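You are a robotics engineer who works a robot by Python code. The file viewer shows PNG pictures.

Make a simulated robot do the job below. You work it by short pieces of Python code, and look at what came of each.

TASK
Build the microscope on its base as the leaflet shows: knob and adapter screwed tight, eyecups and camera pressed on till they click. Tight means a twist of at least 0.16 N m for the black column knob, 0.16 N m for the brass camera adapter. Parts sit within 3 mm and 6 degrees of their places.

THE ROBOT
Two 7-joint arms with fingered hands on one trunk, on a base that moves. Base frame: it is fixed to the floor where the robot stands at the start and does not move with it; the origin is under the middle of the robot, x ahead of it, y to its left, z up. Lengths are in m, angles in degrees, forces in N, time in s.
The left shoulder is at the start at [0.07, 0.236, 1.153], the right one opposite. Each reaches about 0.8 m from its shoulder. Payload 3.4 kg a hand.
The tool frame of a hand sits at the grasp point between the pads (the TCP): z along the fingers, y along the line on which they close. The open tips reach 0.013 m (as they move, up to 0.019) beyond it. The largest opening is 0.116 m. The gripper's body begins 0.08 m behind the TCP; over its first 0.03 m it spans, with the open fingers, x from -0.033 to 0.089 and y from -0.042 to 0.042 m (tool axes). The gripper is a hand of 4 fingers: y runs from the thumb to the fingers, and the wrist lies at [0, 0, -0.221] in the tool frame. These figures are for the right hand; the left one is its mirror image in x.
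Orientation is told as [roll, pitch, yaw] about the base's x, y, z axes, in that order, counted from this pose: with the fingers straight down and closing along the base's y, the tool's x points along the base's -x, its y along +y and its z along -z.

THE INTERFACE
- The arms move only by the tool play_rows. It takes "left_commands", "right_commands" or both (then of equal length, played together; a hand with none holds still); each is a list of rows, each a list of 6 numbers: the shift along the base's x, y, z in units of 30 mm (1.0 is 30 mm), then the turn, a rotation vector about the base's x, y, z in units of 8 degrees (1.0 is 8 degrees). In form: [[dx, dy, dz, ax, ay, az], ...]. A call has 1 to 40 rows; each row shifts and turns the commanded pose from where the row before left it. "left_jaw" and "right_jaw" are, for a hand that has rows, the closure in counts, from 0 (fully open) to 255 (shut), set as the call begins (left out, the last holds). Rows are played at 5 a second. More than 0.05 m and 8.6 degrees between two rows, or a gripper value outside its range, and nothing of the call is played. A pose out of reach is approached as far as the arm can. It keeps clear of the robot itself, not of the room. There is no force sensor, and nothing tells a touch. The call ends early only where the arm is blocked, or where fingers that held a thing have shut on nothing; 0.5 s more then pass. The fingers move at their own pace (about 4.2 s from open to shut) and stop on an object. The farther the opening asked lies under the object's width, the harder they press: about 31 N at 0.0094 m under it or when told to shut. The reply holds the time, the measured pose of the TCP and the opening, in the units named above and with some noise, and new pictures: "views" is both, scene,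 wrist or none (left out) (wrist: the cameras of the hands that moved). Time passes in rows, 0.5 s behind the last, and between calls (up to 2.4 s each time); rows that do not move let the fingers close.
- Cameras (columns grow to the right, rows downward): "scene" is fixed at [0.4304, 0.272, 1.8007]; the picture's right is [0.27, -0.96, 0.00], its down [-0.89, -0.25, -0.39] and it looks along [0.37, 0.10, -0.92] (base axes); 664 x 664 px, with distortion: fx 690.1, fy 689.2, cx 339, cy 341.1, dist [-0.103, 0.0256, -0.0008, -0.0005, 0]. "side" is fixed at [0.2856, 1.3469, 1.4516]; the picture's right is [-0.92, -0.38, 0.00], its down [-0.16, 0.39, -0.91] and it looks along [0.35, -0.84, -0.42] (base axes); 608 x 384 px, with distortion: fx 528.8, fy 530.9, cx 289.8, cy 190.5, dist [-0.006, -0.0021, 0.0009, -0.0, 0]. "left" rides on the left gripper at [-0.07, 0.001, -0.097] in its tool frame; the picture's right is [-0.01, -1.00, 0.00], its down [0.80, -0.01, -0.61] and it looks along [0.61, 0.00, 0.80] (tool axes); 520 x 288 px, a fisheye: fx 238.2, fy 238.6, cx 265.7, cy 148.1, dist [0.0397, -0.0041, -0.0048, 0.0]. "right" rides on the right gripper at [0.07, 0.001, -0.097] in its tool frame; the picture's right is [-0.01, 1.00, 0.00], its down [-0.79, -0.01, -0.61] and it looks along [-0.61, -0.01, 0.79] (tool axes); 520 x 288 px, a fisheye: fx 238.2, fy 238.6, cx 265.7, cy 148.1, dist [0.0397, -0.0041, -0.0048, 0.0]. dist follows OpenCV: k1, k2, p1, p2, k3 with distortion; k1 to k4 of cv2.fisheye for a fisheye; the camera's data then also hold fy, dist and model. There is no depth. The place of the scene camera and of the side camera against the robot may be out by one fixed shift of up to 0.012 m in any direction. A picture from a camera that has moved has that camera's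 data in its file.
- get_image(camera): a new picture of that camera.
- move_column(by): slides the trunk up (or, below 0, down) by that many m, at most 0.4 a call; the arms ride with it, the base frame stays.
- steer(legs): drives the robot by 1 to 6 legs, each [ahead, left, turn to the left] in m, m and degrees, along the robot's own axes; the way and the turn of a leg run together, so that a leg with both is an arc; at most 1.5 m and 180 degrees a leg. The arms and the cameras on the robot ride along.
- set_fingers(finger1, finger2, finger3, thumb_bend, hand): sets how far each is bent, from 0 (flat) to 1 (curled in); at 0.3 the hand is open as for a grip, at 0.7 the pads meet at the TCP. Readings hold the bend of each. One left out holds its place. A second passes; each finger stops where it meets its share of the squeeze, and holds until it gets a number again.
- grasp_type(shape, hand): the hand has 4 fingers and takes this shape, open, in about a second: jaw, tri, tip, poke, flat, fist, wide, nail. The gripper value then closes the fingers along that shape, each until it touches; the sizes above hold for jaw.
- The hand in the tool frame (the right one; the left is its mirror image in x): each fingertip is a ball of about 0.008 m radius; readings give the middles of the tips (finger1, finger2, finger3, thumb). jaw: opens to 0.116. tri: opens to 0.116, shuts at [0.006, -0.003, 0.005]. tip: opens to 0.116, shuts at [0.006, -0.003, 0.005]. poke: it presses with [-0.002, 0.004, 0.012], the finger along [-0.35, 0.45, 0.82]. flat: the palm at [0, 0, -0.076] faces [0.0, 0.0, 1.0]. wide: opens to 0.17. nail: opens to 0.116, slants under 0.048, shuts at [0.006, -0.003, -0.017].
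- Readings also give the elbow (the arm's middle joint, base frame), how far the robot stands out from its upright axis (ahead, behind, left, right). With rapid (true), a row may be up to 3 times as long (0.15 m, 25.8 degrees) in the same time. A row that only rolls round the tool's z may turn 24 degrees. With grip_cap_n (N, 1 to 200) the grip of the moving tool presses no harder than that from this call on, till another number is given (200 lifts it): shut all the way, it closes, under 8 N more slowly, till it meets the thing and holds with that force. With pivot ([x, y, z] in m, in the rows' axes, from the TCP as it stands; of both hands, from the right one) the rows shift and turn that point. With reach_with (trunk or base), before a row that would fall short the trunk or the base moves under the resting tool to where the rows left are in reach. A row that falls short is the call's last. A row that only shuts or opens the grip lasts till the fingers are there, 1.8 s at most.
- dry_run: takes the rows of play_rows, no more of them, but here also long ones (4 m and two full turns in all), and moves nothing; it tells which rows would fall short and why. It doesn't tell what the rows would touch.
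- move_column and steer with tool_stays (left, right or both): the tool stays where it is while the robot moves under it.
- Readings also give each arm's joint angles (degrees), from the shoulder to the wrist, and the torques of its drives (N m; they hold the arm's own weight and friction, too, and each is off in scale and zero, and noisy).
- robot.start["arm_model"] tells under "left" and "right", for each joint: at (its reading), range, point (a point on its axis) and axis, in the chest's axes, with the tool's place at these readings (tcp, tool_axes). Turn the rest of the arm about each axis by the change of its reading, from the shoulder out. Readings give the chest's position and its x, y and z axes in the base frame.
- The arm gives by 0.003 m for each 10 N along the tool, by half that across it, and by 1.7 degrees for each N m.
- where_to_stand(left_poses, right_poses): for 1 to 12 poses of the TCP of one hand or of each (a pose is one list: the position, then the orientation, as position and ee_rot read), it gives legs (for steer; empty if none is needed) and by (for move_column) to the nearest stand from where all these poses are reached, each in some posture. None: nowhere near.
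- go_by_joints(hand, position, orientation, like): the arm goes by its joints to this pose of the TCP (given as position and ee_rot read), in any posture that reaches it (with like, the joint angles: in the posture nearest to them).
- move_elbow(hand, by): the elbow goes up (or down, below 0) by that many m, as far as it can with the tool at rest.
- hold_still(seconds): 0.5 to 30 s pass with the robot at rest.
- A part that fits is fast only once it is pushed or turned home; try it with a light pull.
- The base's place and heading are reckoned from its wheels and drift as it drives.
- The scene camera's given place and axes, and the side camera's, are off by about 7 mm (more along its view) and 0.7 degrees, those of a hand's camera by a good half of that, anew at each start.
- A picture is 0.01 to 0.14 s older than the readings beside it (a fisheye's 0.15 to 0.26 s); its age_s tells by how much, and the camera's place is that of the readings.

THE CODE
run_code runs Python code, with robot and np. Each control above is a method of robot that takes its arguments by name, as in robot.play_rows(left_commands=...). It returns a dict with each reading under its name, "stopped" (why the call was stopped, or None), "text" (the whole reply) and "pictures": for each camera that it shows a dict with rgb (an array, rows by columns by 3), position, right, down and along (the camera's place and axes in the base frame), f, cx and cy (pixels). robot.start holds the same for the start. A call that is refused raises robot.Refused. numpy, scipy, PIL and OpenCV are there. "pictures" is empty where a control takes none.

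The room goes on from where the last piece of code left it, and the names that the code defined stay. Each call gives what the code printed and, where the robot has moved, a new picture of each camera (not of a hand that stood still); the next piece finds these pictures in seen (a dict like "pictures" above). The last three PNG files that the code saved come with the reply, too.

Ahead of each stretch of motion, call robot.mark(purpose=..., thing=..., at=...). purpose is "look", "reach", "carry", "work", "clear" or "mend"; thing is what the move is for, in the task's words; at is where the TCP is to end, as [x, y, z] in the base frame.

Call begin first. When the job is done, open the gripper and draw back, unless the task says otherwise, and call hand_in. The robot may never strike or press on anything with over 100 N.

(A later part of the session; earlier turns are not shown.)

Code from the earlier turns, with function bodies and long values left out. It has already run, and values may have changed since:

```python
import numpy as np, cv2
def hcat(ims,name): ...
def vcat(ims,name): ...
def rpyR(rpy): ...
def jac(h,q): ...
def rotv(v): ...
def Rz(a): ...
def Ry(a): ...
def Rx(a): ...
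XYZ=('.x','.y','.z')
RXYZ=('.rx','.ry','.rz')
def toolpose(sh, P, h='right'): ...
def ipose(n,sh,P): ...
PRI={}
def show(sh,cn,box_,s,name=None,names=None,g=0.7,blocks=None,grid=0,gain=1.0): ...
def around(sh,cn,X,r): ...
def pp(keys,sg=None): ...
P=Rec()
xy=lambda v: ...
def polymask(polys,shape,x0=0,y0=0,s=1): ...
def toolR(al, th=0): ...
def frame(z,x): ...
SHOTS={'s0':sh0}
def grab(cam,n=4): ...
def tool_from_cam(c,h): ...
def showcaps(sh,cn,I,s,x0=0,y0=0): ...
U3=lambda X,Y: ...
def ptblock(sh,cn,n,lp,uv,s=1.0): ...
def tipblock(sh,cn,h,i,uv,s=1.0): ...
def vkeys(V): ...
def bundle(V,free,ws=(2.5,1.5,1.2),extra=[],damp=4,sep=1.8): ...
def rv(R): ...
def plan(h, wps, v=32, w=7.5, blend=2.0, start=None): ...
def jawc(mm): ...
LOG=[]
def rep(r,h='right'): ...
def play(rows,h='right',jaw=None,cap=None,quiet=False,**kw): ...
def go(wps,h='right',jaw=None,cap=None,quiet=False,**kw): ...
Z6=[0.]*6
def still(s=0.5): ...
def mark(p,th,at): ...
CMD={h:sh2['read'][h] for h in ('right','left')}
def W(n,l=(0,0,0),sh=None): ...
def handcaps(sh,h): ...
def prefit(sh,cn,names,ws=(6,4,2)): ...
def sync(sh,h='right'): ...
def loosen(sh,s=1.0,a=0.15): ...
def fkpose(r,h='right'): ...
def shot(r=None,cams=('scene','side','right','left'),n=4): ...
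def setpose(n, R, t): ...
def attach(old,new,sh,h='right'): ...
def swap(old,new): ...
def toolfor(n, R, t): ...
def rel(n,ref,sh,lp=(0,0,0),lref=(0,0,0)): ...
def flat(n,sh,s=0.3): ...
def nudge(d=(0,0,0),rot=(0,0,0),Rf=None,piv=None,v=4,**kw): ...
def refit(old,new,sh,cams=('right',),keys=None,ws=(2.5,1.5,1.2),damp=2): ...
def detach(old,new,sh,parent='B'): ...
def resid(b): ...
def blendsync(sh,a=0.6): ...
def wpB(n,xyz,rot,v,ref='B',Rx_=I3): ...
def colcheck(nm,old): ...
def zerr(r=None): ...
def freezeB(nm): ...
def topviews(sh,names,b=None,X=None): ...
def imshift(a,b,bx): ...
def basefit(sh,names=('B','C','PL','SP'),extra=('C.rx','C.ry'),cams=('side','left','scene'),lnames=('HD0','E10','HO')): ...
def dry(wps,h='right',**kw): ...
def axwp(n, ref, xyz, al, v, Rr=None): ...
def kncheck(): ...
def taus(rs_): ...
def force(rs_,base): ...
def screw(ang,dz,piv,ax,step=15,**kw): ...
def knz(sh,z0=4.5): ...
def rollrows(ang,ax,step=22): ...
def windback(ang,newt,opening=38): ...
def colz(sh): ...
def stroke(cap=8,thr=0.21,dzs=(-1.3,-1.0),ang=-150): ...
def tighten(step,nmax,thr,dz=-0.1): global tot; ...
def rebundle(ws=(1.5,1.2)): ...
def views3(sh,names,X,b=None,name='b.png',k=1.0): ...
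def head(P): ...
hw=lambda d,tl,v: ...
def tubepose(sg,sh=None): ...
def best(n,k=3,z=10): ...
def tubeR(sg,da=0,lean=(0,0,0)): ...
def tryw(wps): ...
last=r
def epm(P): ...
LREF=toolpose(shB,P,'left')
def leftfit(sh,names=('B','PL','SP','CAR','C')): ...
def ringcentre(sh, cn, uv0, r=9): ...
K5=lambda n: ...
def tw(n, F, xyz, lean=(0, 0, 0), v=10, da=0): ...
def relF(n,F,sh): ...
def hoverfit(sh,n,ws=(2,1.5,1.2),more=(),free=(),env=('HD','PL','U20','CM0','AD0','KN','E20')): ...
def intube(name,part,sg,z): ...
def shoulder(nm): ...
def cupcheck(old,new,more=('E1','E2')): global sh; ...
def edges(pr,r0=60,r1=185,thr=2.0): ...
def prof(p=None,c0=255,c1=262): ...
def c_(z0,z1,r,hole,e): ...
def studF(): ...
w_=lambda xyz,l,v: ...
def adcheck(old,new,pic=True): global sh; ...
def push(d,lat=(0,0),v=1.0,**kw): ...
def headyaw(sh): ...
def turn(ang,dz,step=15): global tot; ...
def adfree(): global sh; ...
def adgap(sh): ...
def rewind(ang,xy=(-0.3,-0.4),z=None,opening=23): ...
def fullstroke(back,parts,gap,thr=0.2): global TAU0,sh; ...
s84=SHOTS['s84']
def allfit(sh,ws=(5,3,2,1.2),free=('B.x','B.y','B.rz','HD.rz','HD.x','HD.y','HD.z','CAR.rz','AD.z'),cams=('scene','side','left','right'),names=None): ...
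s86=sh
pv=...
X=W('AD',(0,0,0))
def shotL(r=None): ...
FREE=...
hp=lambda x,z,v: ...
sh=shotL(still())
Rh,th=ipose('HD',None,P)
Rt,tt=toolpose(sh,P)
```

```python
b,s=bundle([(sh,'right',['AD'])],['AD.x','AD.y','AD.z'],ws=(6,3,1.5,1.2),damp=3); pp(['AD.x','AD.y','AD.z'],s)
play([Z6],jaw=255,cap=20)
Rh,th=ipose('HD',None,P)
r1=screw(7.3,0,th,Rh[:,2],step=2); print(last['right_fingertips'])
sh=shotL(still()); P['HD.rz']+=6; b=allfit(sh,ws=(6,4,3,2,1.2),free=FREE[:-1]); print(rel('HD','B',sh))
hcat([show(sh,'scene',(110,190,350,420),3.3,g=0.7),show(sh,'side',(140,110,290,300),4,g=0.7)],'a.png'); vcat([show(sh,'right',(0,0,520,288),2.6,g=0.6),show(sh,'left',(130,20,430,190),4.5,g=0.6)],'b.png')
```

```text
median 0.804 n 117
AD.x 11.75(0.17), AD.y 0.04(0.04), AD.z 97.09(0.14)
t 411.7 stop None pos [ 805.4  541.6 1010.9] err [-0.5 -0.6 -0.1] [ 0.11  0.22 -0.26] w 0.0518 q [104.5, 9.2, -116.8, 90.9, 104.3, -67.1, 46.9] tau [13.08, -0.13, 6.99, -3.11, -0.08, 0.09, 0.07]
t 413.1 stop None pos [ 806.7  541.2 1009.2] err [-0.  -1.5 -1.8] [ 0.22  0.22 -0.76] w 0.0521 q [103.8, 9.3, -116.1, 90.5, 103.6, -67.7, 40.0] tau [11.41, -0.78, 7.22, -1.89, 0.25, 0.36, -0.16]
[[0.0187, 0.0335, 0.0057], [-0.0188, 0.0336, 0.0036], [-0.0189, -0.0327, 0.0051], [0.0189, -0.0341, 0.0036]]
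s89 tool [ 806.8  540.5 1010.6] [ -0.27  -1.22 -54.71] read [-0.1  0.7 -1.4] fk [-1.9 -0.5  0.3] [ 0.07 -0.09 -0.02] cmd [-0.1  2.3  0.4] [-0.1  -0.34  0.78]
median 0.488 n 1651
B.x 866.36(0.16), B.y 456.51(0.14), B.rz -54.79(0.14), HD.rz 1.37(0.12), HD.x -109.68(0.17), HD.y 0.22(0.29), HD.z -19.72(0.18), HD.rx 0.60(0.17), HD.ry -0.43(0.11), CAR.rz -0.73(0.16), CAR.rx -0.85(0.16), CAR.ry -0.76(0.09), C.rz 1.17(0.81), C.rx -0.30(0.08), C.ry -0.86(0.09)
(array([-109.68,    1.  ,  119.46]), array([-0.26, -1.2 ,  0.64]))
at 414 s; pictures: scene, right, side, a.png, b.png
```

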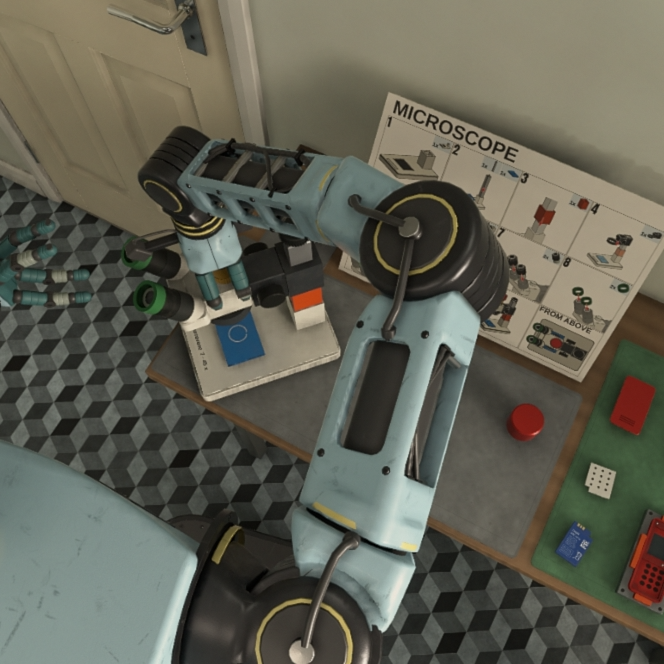

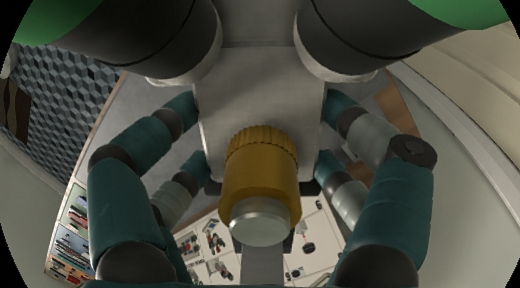

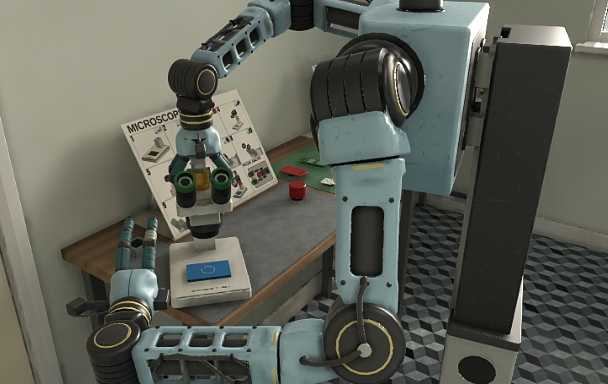

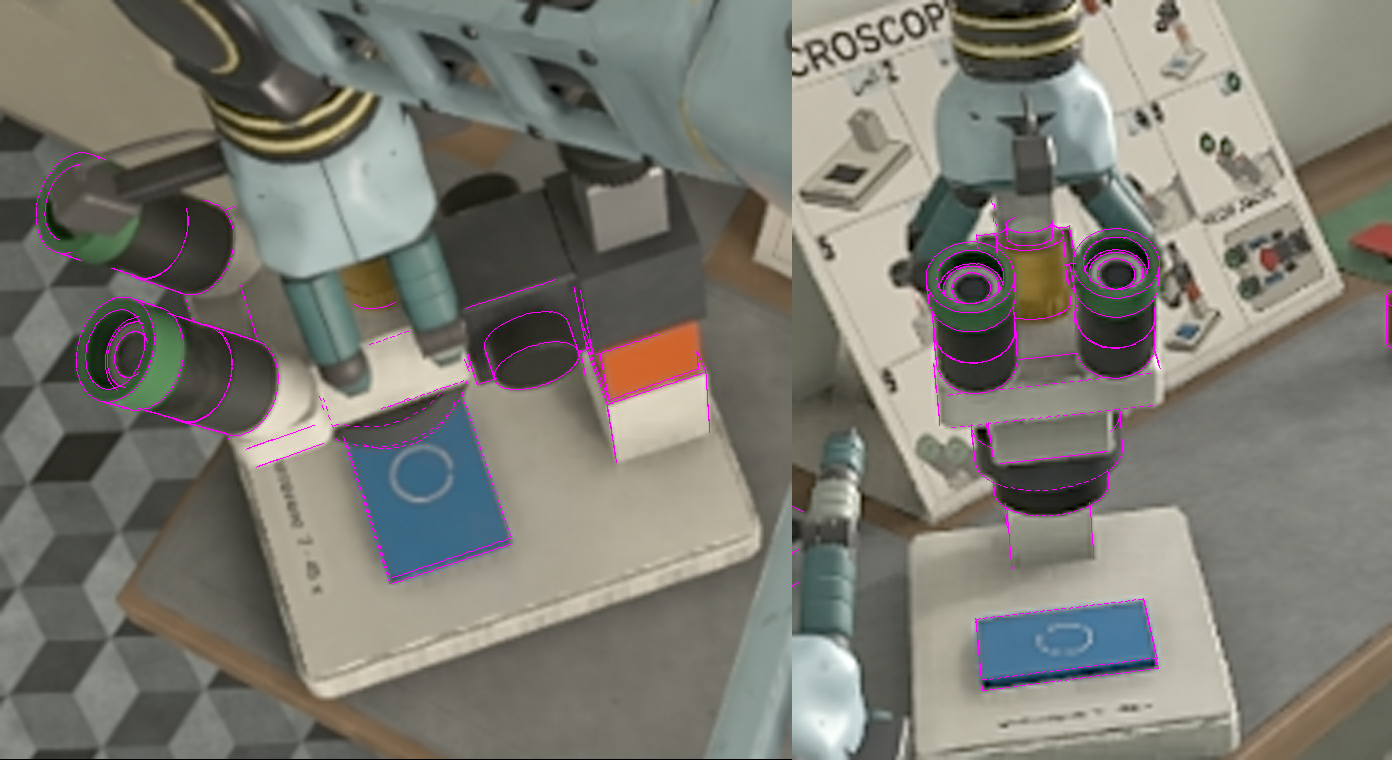

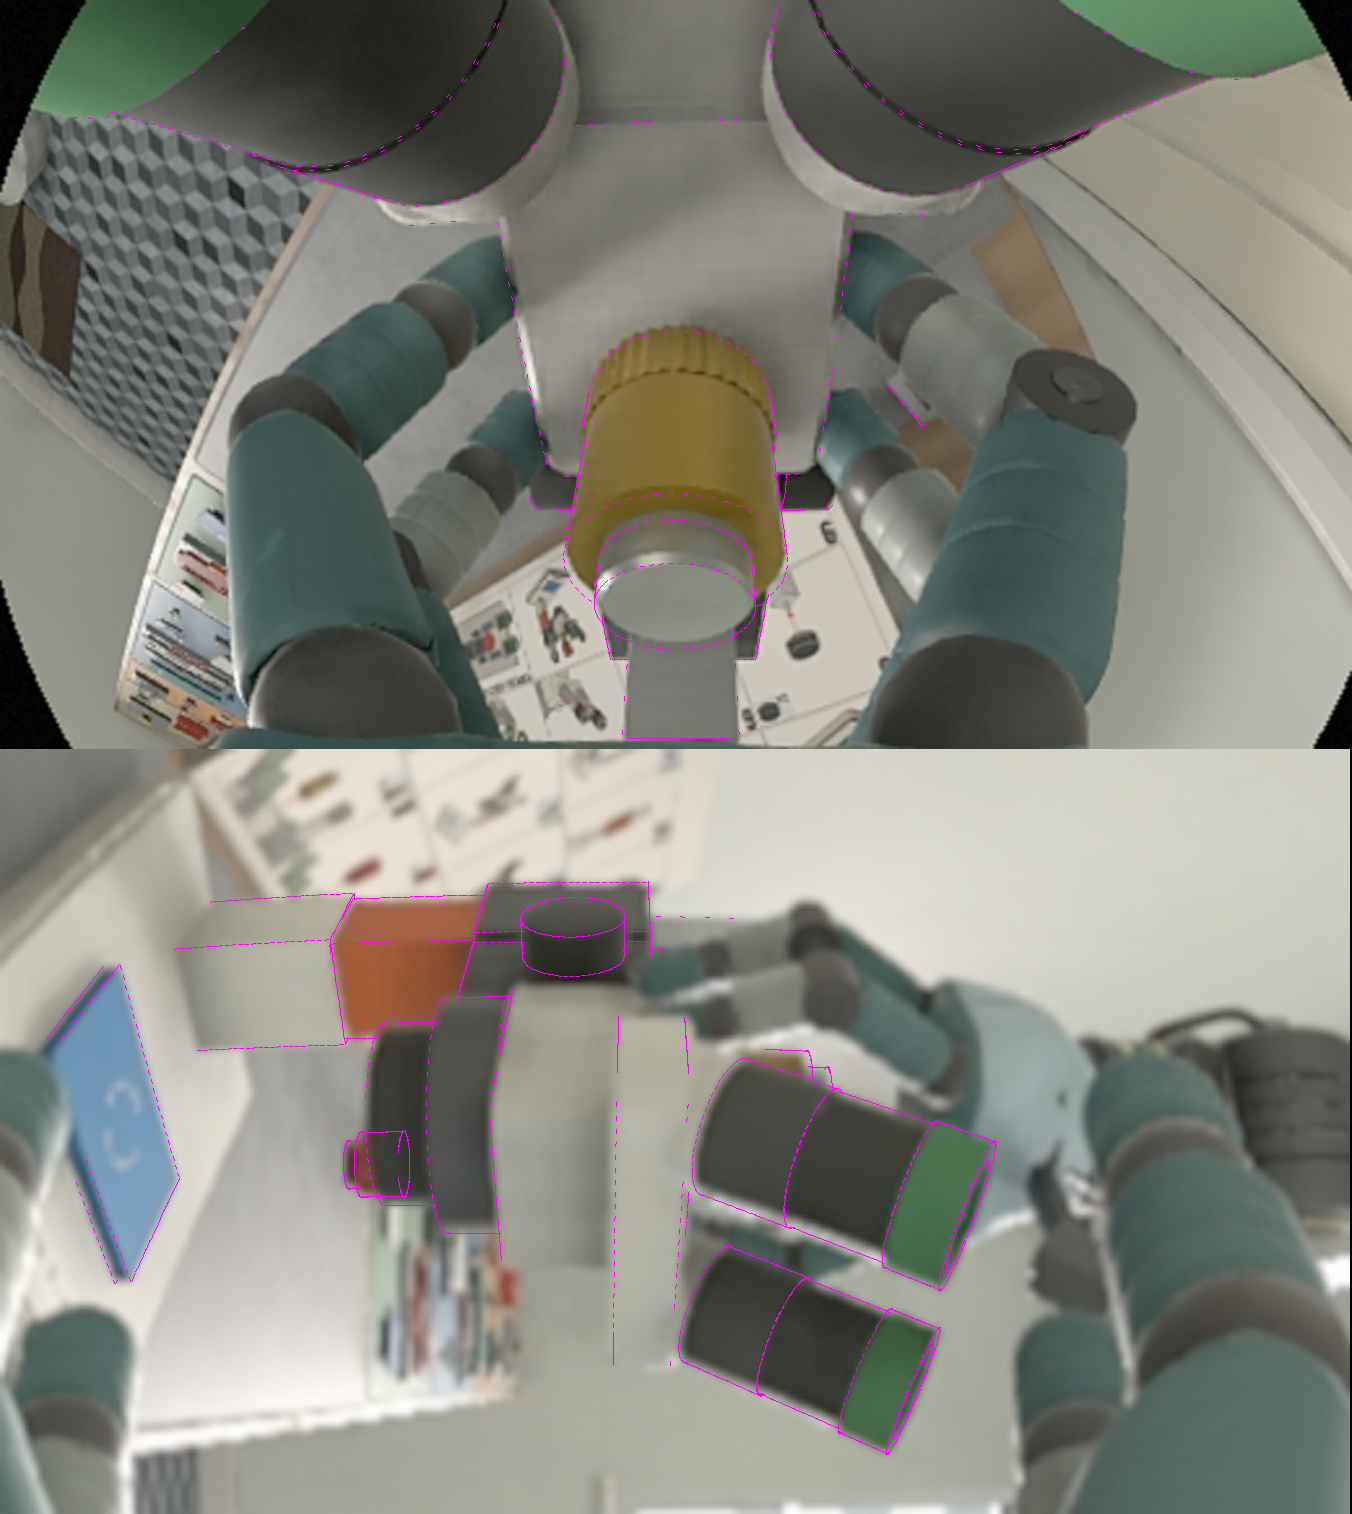

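```python
def play2(rl,rr,lj=None,rj=None,cap=None):
    m=max(len(rl),len(rr)); rl=list(rl)+[Z6]*(m-len(rl)); rr=list(rr)+[Z6]*(m-len(rr)); kw={}
    if lj is not None: kw['left_jaw']=lj
    if rj is not None: kw['right_jaw']=rj
    if cap is not None: kw['grip_cap_n']=cap
    global last
    last=robot.play_rows(left_commands=rl,right_commands=rr,**kw); LOG.append((last,))
    for h,rows in (('left',rl),('right',rr)):
        R,t=CMD[h]
        for r_ in rows: t=t+np.array(r_[:3])*30; R=rotv(np.array(r_[3:])*8)@R
        CMD[h]=(R,t); print(h,'stop',last['stopped'],'err',(np.array(last[h+'_position'])*1000-t).round(1),rv(rpyR(last[h+'_ee_rot'])@R.T).round(1),'w',last[h+'_width'],'q',last[h+'_joint angles'],'tq',last[h+'_joint torques'],'elbow',last[h+'_elbow'])
    return last
CMD['left']=(rpyR(last['left_ee_rot']),np.array(last['left_position'])*1000); LOBS=CMD['left']
Rb,tb=ipose('B',None,P)
def bp(h,out,z,v=20,Rb_=None,tb_=None):
    Rb_=Rb if Rb_ is None else Rb_; tb_=tb if tb_ is None else tb_
    if h=='left': return (Rb_@np.array([-166,106+out,17.8+z])+tb_,Rb_@Rx(-6)@toolR(270,0),v)
    return (Rb_@np.array([4,-106-out,16.8+z])+tb_,Rb_@Rx(2)@toolR(270,0),v)
R,t=CMD['right']
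wr=[(t+[0,0,12],R,10),(t+[0,0,92],R,22),(Rb@np.array([-90,-100,300])+tb,toolR(150,0),28),bp('right',45,200,32),bp('right',18,30,30),bp('right',12,10,10)]
wl=[(np.array([850,740,960]),rotv(0.55*rv(bp('left',0,0)[1]@LOBS[0].T))@LOBS[0],25),bp('left',40,70,25),bp('left',28,10,15)]
rr=plan('right',wr); rl=plan('left',wl); print(len(rr),len(rl),[w[0].round() for w in wr],[w[0].round() for w in wl])
m=max(len(rl),len(rr)); print(robot.dry_run(left_commands=rl+[Z6]*(m-len(rl)),right_commands=rr+[Z6]*(m-len(rr)))['text'])
```

```text
28 19 [array([ 807.,  543., 1023.]), array([ 807.,  543., 1103.]), array([ 733.,  472., 1102.]), array([ 745.,  366., 1019.]), array([767., 382., 849.]), array([772., 385., 829.])] [array([850, 740, 960]), array([890., 676., 890.]), array([880., 669., 830.])]
every row is in reach
left fingertips at the last pose, as now bent (base frame): [[0.857, 0.733, 0.824], [0.826, 0.712, 0.828], [0.902, 0.604, 0.828], [0.933, 0.625, 0.824]]
right fingertips at the last pose, as now bent (base frame): [[0.737, 0.402, 0.823], [0.768, 0.424, 0.825], [0.807, 0.369, 0.824], [0.776, 0.346, 0.824]]
at 414 s; pictures: scene, side
```

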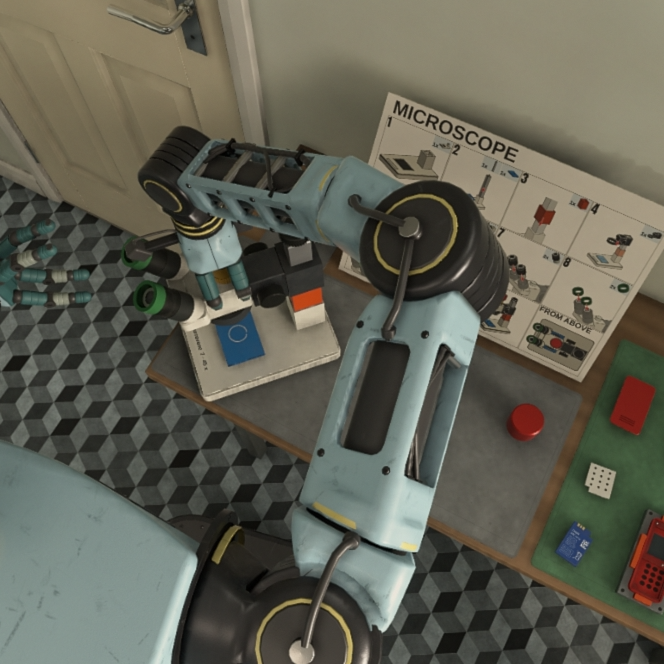

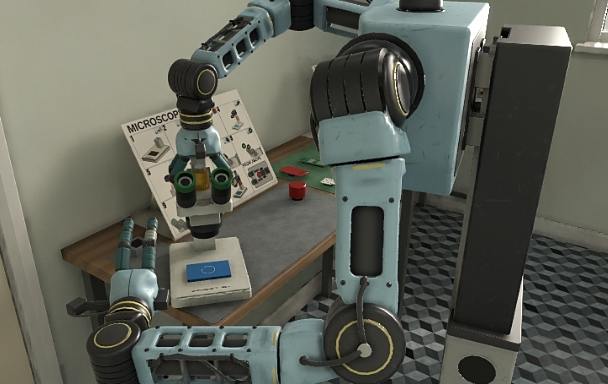

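```python
mark('mend','microscope base',bp('right',0,0)[0])
play([Z6],jaw=jawc(68))
assert last['right_width']>0.063
go(wr[:2],quiet=True)
rr=plan('right',wr[2:]); rl=plan('left',wl); print(len(rr),len(rl))
play2(rl,rr,255,255,cap=30)
sh=shot(still())
b=allfit(sh,ws=(3,2,1.2),free=FREE[:4],cams=('scene','side')); print(rel('HD','B',sh))
for h in ('right','left'):
    prefit(sh,h,['B','PL','SP','CAR','HD','HO'],ws=(4,2,1.5)); Rt,tt=toolpose(sh,P,h); print(h,(Rb.T@(tt-tb)).round(1),'cmd',(Rb.T@(CMD[h][1]-tb)).round(1),'elbow',(Rb.T@(np.array(last[h+'_elbow'])*1000-tb)).round(),last[h+'_fingertips'])
vcat([show(sh,'right',(0,0,520,288),2.4,g=0.6),show(sh,'left',(0,0,520,288),2.4,g=0.6)],'b.png'); hcat([show(sh,'scene',(40,150,400,470),2.4,g=0.7,names=[]),show(sh,'side',(40,110,330,384),2.8,g=0.7,names=[])],'a.png')
```

```text
t 414.8 stop None pos [ 806.7  541.7 1010.2] err [-0.  -1.  -0.8] [ 0.02  0.32 -0.37] w 0.0687 q [103.7, 9.2, -116.1, 90.5, 103.6, -67.7, 39.7] tau [12.6, 0.0, 6.4, -2.17, 0.05, -0.12, 0.05]
23 19
left stop None err [ 0.8 -0.6  1. ] [-0.1  0.  -0.4] w 0.0 q [39.6, 12.2, -42.8, 59.9, 39.1, -88.6, 152.8] tq [12.95, -0.51, 2.56, 4.29, 0.14, 0.02, -0.08] elbow [0.6235, 0.8106, 1.0985]
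right stop None err [ 0.3 -1.3 -0.5] [-0.2  0.1 -0.1] w 0.0003 q [80.7, 35.0, -124.1, 99.3, 71.5, -51.7, -51.9] tq [10.52, -1.15, 5.6, 0.02, 0.01, -0.1, 0.11] elbow [0.6636, 0.1625, 1.2405]
s90 tool [772.4 382.9 829. ] [-0.12 -1.83 35.13] read [ 0.2  1.1 -0.8] fk [-2.  -0.9 -0.6] [ 0.1  -0.11  0.01] cmd [-0.2  2.3 -0.2] [ 0.2  -0.07  0.09]
median 0.635 n 827
B.x 866.43(0.09), B.y 456.01(0.07), B.rz -54.70(0.07), HD.rz 0.75(0.13)
(array([-109.68,    1.  ,  119.46]), array([-0.25, -1.2 ,  0.03]))
median 0.382 n 74
s90r.x 1.64, s90r.y 0.23, s90r.z -1.57, s90r.rx 0.00, s90r.ry -0.08, s90r.rz 0.14
right [   6.7 -117.7   25.4] cmd [   4.  -118.    26.8] elbow [ 123. -335.  439.] [[0.0189, 0.0082, 0.004], [-0.0191, 0.0068, 0.0037], [-0.019, -0.0058, 0.004], [0.0194, -0.0054, 0.0036]]
median 0.234 n 127
s90l.x -0.05, s90l.y -1.69, s90l.z -1.10, s90l.rx 0.03, s90l.ry 0.05, s90l.rz 0.06
left [-163.9  132.6   27.6] cmd [-166.   134.    27.8] elbow [-429.    6.  297.] [[-0.0197, 0.0066, 0.0049], [0.0182, 0.0065, 0.0034], [0.0191, -0.0068, 0.0045], [-0.0194, -0.0058, 0.0041]]
at 423 s; pictures: scene, right, left, side, b.png, a.png
```

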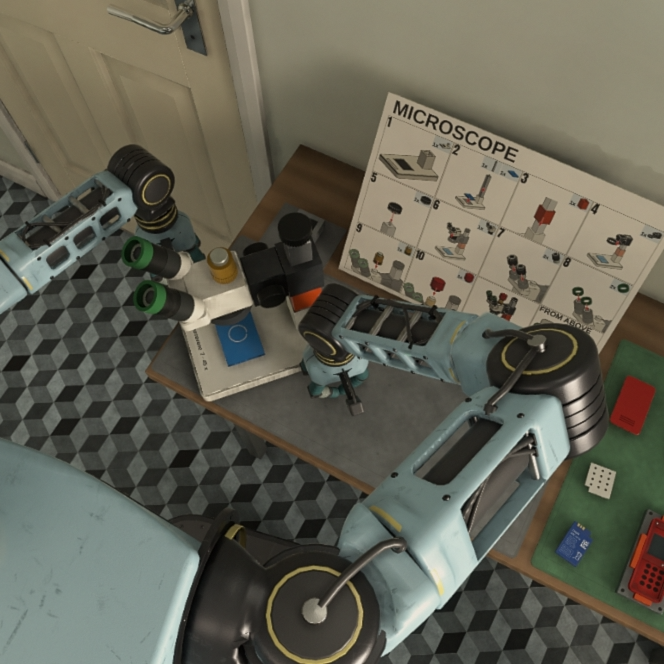

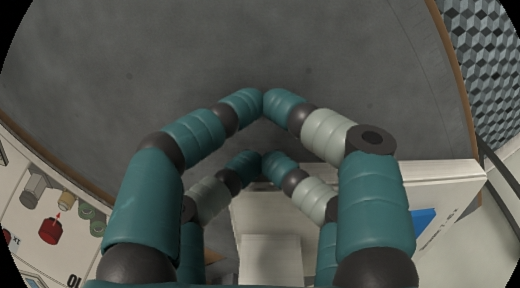

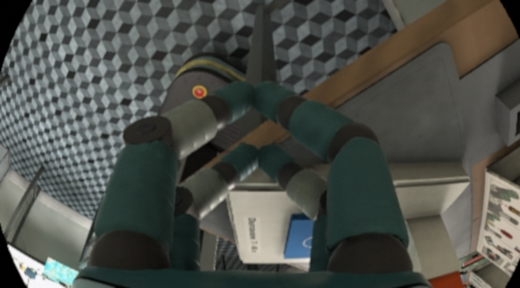

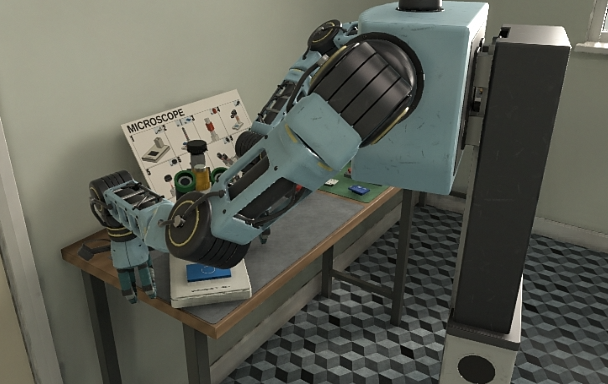

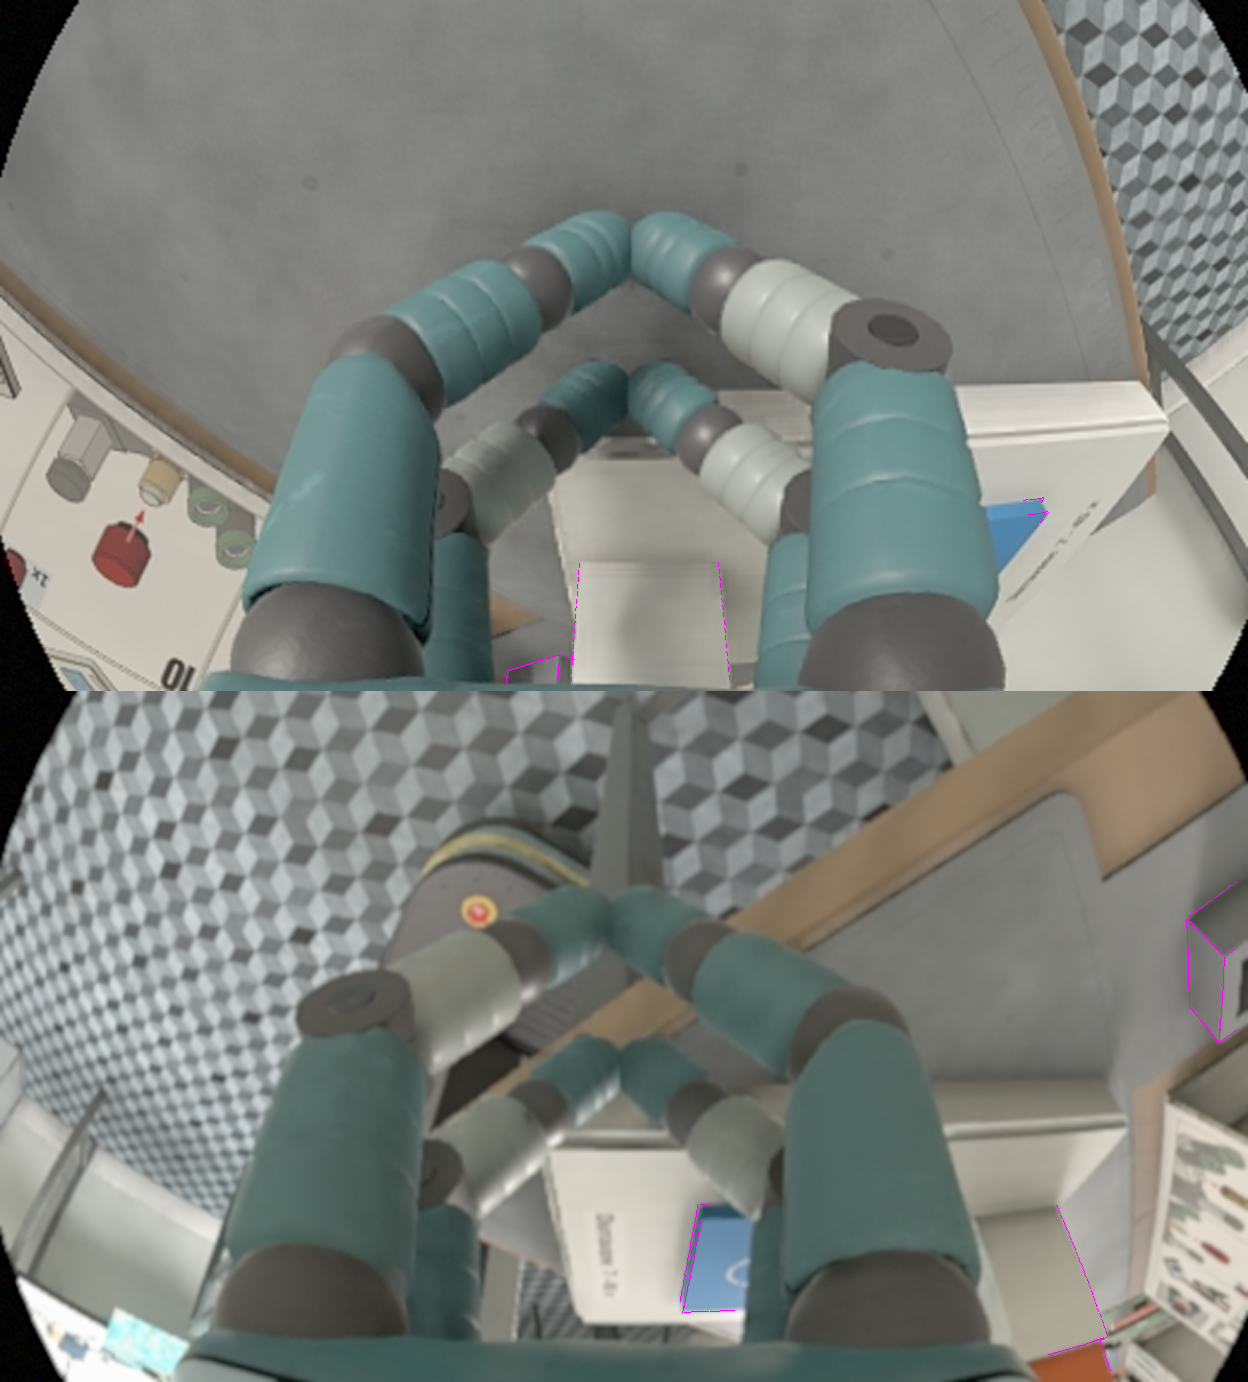

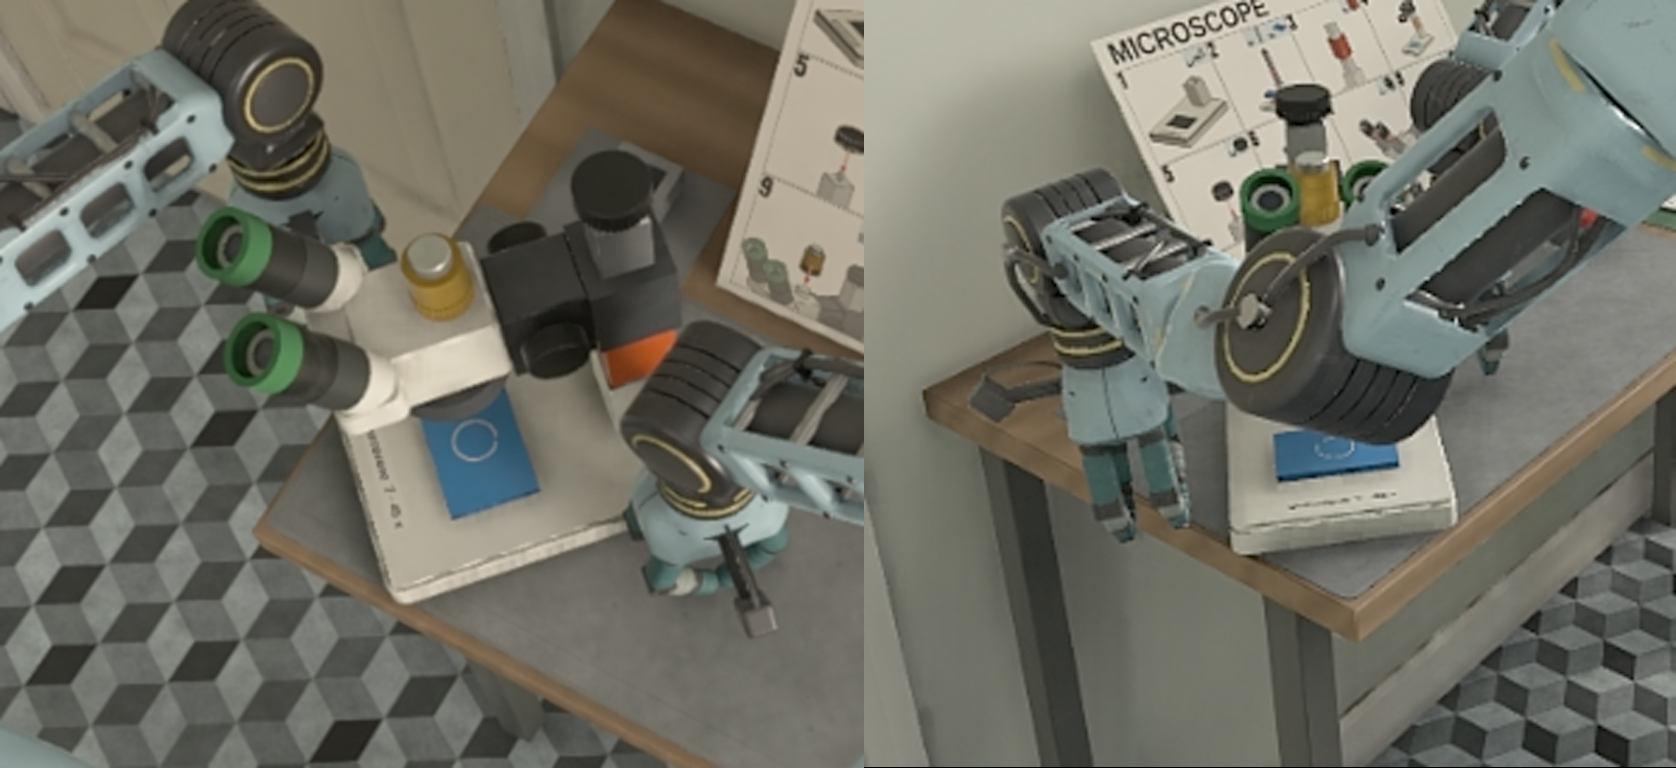

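```python
Rb,tb=ipose('B',None,P)
def bp(h,out,z,v=20,Rb_=None,tb_=None):
    Rb_=Rb if Rb_ is None else Rb_; tb_=tb if tb_ is None else tb_
    if h=='left': return (Rb_@np.array([-168,106+out,17.3+z])+tb_,Rb_@Rx(-7)@Ry(-8)@toolR(270,0),v)
    return (Rb_@np.array([3,-106-out,17.3+z])+tb_,Rb_@Rx(2)@toolR(270,0),v)
ANG=-12.7-P['B.rz']; tgt=np.array([907.5,518.5,tb[2]])
piv=np.r_[np.linalg.solve(np.eye(2)-Rz(ANG)[:2,:2],(tgt-Rz(ANG)@tb)[:2]),tb[2]]; print(ANG,piv)
def arc(h,a0,a1,out=-2.5,step=3):
    return [bp(h,out,0,8,Rz(a)@Rb,piv+Rz(a)@(tb-piv)) for a in np.linspace(a0,a1,int(np.ceil((a1-a0)/step))+1)[1:]]
def rowsto(h,poses,start=None):
    R,t=start or CMD[h]; rows=[]
    for p,R2,*_ in poses:
        rows.append([float(v) for v in np.r_[(p-t)/30,rv(R2@R.T)/8]]); R,t=R2,p
    return rows
al_=plan('left',[bp('left',14,0,7),bp('left',2,0,5)],w=4); ar_=plan('right',[bp('right',8,0,4),bp('right',2,0,3)]); m=max(len(al_),len(ar_))
al_+=[Z6]*(m-len(al_)); ar_+=[Z6]*(m-len(ar_))
tl_=rowsto('left',arc('left',0,ANG),bp('left',2,0)[1::-1]); tr_=rowsto('right',arc('right',0,ANG),bp('right',2,0)[1::-1])
print(m,robot.dry_run(left_commands=al_+tl_,right_commands=ar_+tr_)['text'][:300])
print(jac('left',last['left_joint angles'])[3:,6])
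```

```text
41.99741469252244 [805.5585 540.7539 801.9971]
7 every row is in reach
left fingertips at the last pose, as now bent (base frame): [[0.764, 0.675, 0.812], [0.756, 0.638, 0.818], [0.769, 0.635, 0.819], [0.775, 0.673, 0.814]]
right fingertips at the last pose, as now bent (base frame): [[0.876, 0.4, 0.814], [0.885, 0.437, 0.815], [0.898, 0.434, 0.81
[0.0813 0.0617 0.9948]
at 423 s; pictures: scene, side
```

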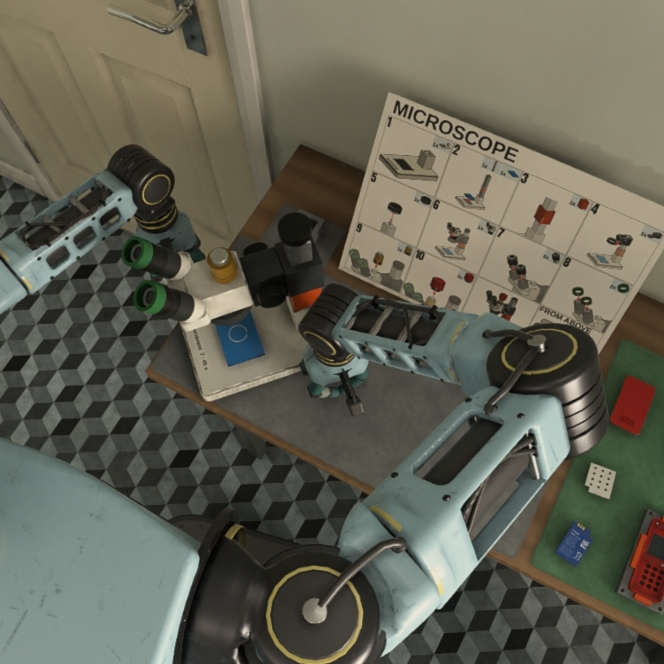

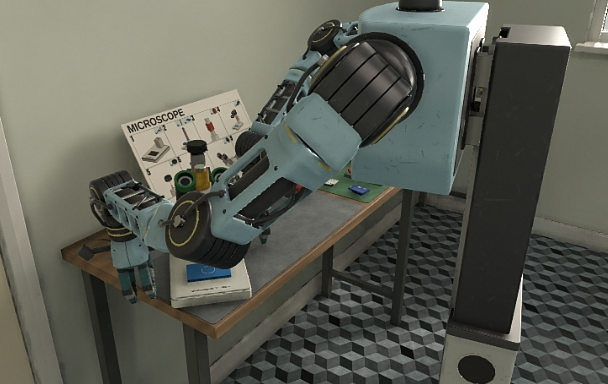

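```python
def bp(h,out,z,v=20,Rb_=None,tb_=None,al=90):
    Rb_=Rb if Rb_ is None else Rb_; tb_=tb if tb_ is None else tb_
    if h=='left': return (Rb_@np.array([-168,106+out,17.3+z])+tb_,Rb_@Rx(-7)@Ry(-8)@toolR(al,0),v)
    return (Rb_@np.array([3,-106-out,17.3+z])+tb_,Rb_@Rx(2)@toolR(270,0),v)
Rl,tl=CMD['left']; roll=rollrows(-180,-Rl[:,2]); Rl2=rotv(-Rl[:,2]*-180)@Rl
al_=roll+plan('left',[bp('left',14,0,7),bp('left',2,0,5)],w=4,start=(Rl2,tl)); ar_=plan('right',[bp('right',8,0,3),bp('right',2,0,2)]); m=max(len(al_),len(ar_))
ar_=[Z6]*(m-len(ar_))+ar_
tl_=rowsto('left',arc('left',0,ANG),bp('left',2,0)[1::-1]); tr_=rowsto('right',arc('right',0,ANG),bp('right',2,0)[1::-1])
tx=robot.dry_run(left_commands=al_+tl_,right_commands=ar_+tr_)['text']; print(m,tx[:200]); assert 'every row is in reach' in tx
play2(al_,ar_)
sh=shot(still())
b=allfit(sh,ws=(3,2,1.2),free=FREE[:4],cams=('scene',)); print(rel('HD','B',sh))
for h in ('right','left'):
    Rt,tt=toolpose(sh,P,h); print(h,(Rb.T@(tt-tb)).round(1),'cmd',(Rb.T@(CMD[h][1]-tb)).round(1),'elbow',(Rb.T@(np.array(last[h+'_elbow'])*1000-tb)).round())
vcat([show(sh,'right',(0,0,520,288),2.4,g=0.6),show(sh,'left',(0,0,520,288),2.4,g=0.6)],'b.png'); hcat([show(sh,'scene',(40,150,400,470),2.4,g=0.7,names=[]),show(sh,'side',(40,110,330,384),2.8,g=0.7,names=[])],'a.png')
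```

```text
17 every row is in reach
left fingertips at the last pose, as now bent (base frame): [[0.769, 0.635, 0.818], [0.776, 0.672, 0.815], [0.764, 0.675, 0.813], [0.757, 0.638, 0.818]]
right fingertips at the l
left stop None err [-0.4 -1.7  0.6] [0.2 0.  0.2] w 0.0 q [43.3, 26.2, -64.2, 72.5, 59.2, -73.2, -15.6] tq [11.56, 0.68, 4.06, 3.73, 0.22, -0.01, 0.02] elbow [0.6196, 0.8717, 1.1144]
right stop None err [-1.9 -0.1 -0.2] [-0.2  0.1 -0.2] w 0.0003 q [79.2, 32.7, -123.4, 95.9, 72.2, -51.3, -52.9] tq [11.49, -1.12, 5.54, 0.39, 0.06, -0.08, 0.12] elbow [0.6671, 0.1709, 1.2319]
s91 tool [779.  390.5 819.3] [-0.13 -1.82 35.06] read [-1.   0.5 -0.2] fk [-1.5 -1.8  0.8] [ 0.07 -0.1  -0.03] cmd [ 1.   0.7 -0. ] [ 0.21 -0.07  0.25]
median 0.594 n 697
B.x 866.12(0.09), B.y 455.91(0.08), B.rz -54.62(0.08), HD.rz 0.70(0.13)
(array([-109.68,    1.  ,  119.46]), array([-0.25, -1.2 , -0.02]))
right [   3.  -109.2   17.3] cmd [   3.  -108.    17.3] elbow [ 117. -327.  430.]
left [-167.5  106.8   18.6] cmd [-168.   108.    17.3] elbow [-482.   39.  312.]
at 428 s; pictures: scene, right, left, side, b.png, a.png
```

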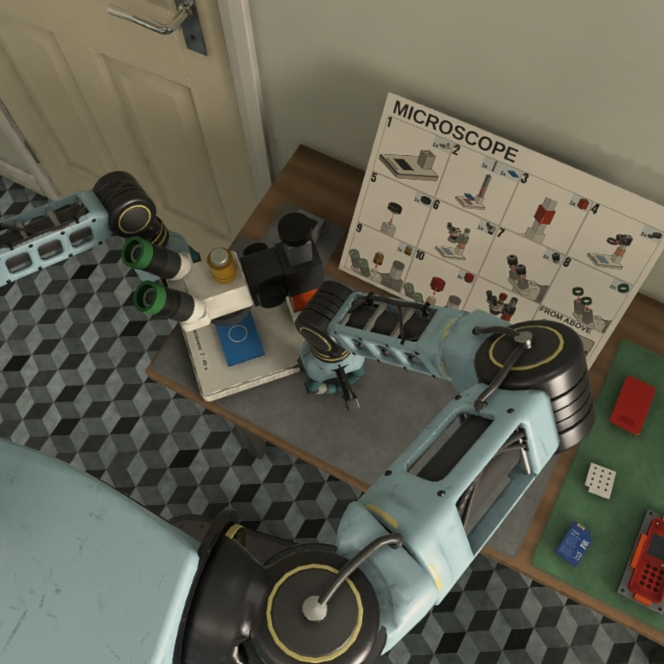

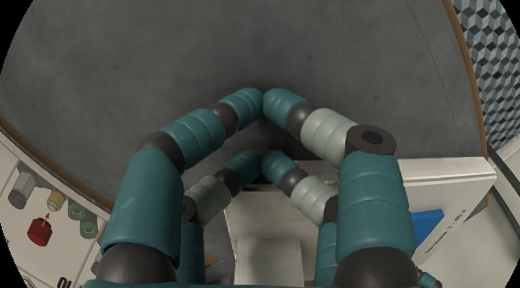

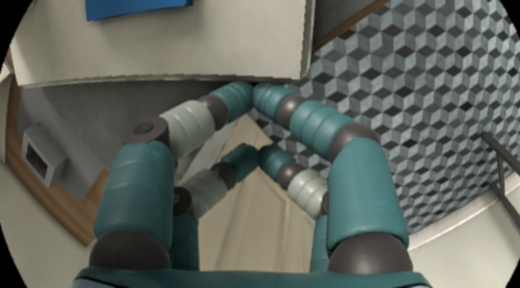

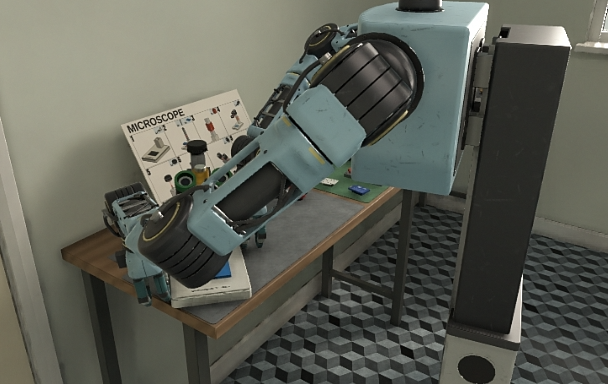

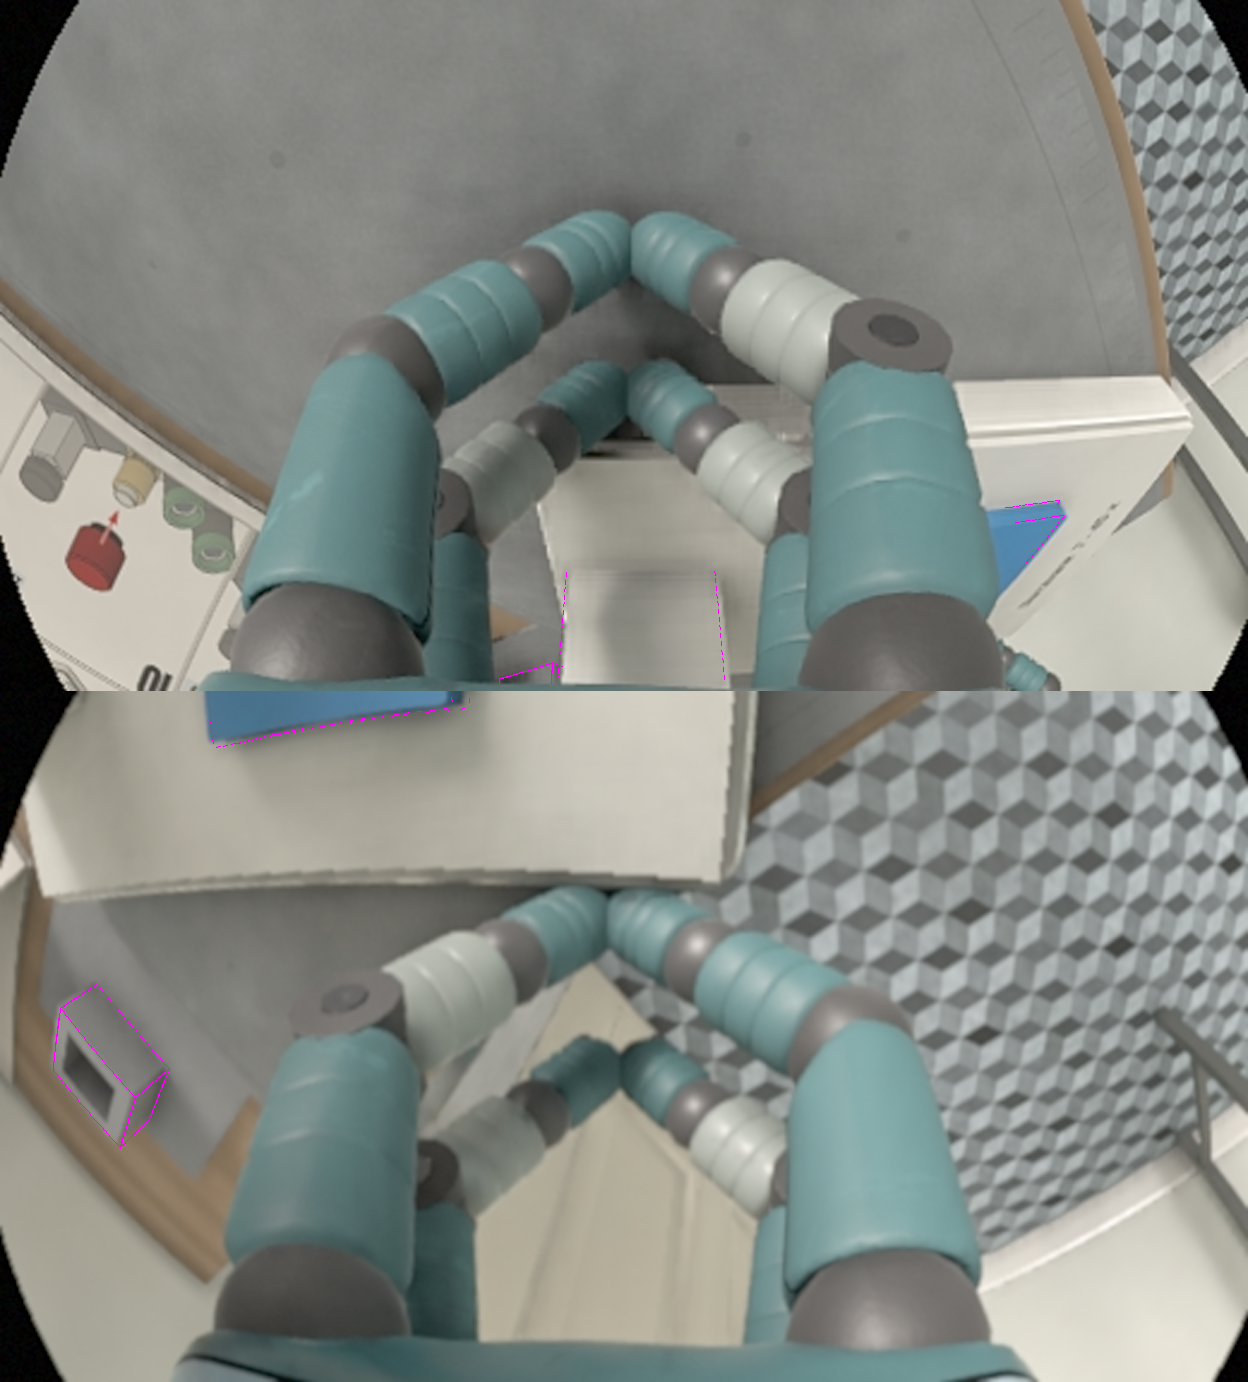

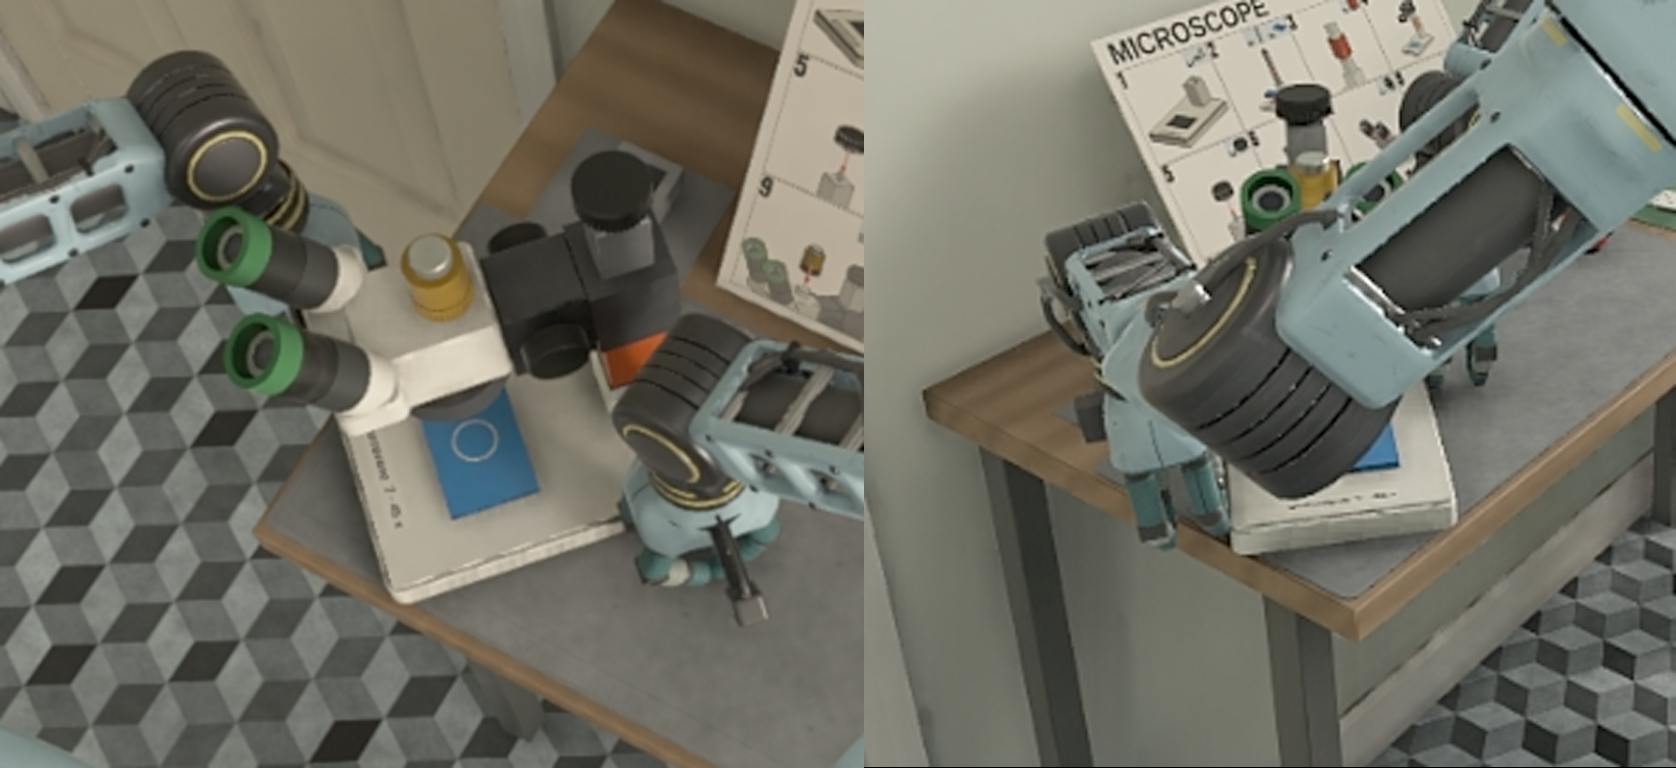

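```python
CMD['left']=(CMD['left'][0],CMD['left'][1]+[0,0,1.5])
pre=lambda h:[bp(h,0,0),bp(h,-2,0)]
play2(rowsto('left',pre('left')+arc('left',0,14,step=2)),rowsto('right',pre('right')+arc('right',0,14,step=2)))
sh=shot(last)
def setB(a):
    c2=piv+Rz(a)@(tb-piv); P['B.x'],P['B.y'],P['B.rz']=c2[0],c2[1],np.degrees(np.arctan2(Rb[1,0],Rb[0,0]))+a
setB(13)
b=allfit(sh,ws=(5,3,2,1.2),free=FREE[:4],cams=('scene',)); print(rel('HD','B',sh), 'centre',W('B',(-98,0,0)))
vcat([show(sh,'right',(0,0,520,288),2.4,g=0.6),show(sh,'left',(0,0,520,288),2.4,g=0.6)],'b.png'); hcat([show(sh,'scene',(40,150,400,470),2.4,g=0.7),show(sh,'side',(40,110,330,384),2.8,g=0.7,names=[])],'a.png')
```

```text
left stop None err [-0.6  0.4  0.1] [0.4 0.  0.2] w 0.0 q [38.4, 32.6, -64.3, 84.5, 55.2, -71.6, 4.1] tq [9.06, -1.86, 3.42, 5.87, 1.39, 0.54, 0.01] elbow [0.595, 0.899, 1.1092]
right stop None err [-3.  -3.5 -1.6] [-0.5  0.  -0.2] w 0.0003 q [78.4, 29.2, -121.4, 85.9, 79.5, -51.2, -75.9] tq [16.03, -4.87, 11.27, -0.55, -0.47, 2.64, 0.06] elbow [0.6758, 0.1857, 1.2279]
s92 tool [817.4 389.6 818.3] [-0.27 -1.66 49.06] read [-0.5 -0.3 -0.6] fk [-3.3 -0.   0.5] [ 0.12 -0.09  0.1 ] cmd [2.5 3.2 1. ] [ 0.43 -0.02  0.25]
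median 0.553 n 690
B.x 883.38(0.09), B.y 472.15(0.10), B.rz -40.72(0.09), HD.rz 1.08(0.14)
(array([-109.68,    1.  ,  119.46]), array([-0.26, -1.2 ,  0.36])) centre [809.0996 536.0815 801.9971]
at 430 s; pictures: scene, right, left, side, b.png, a.png
```

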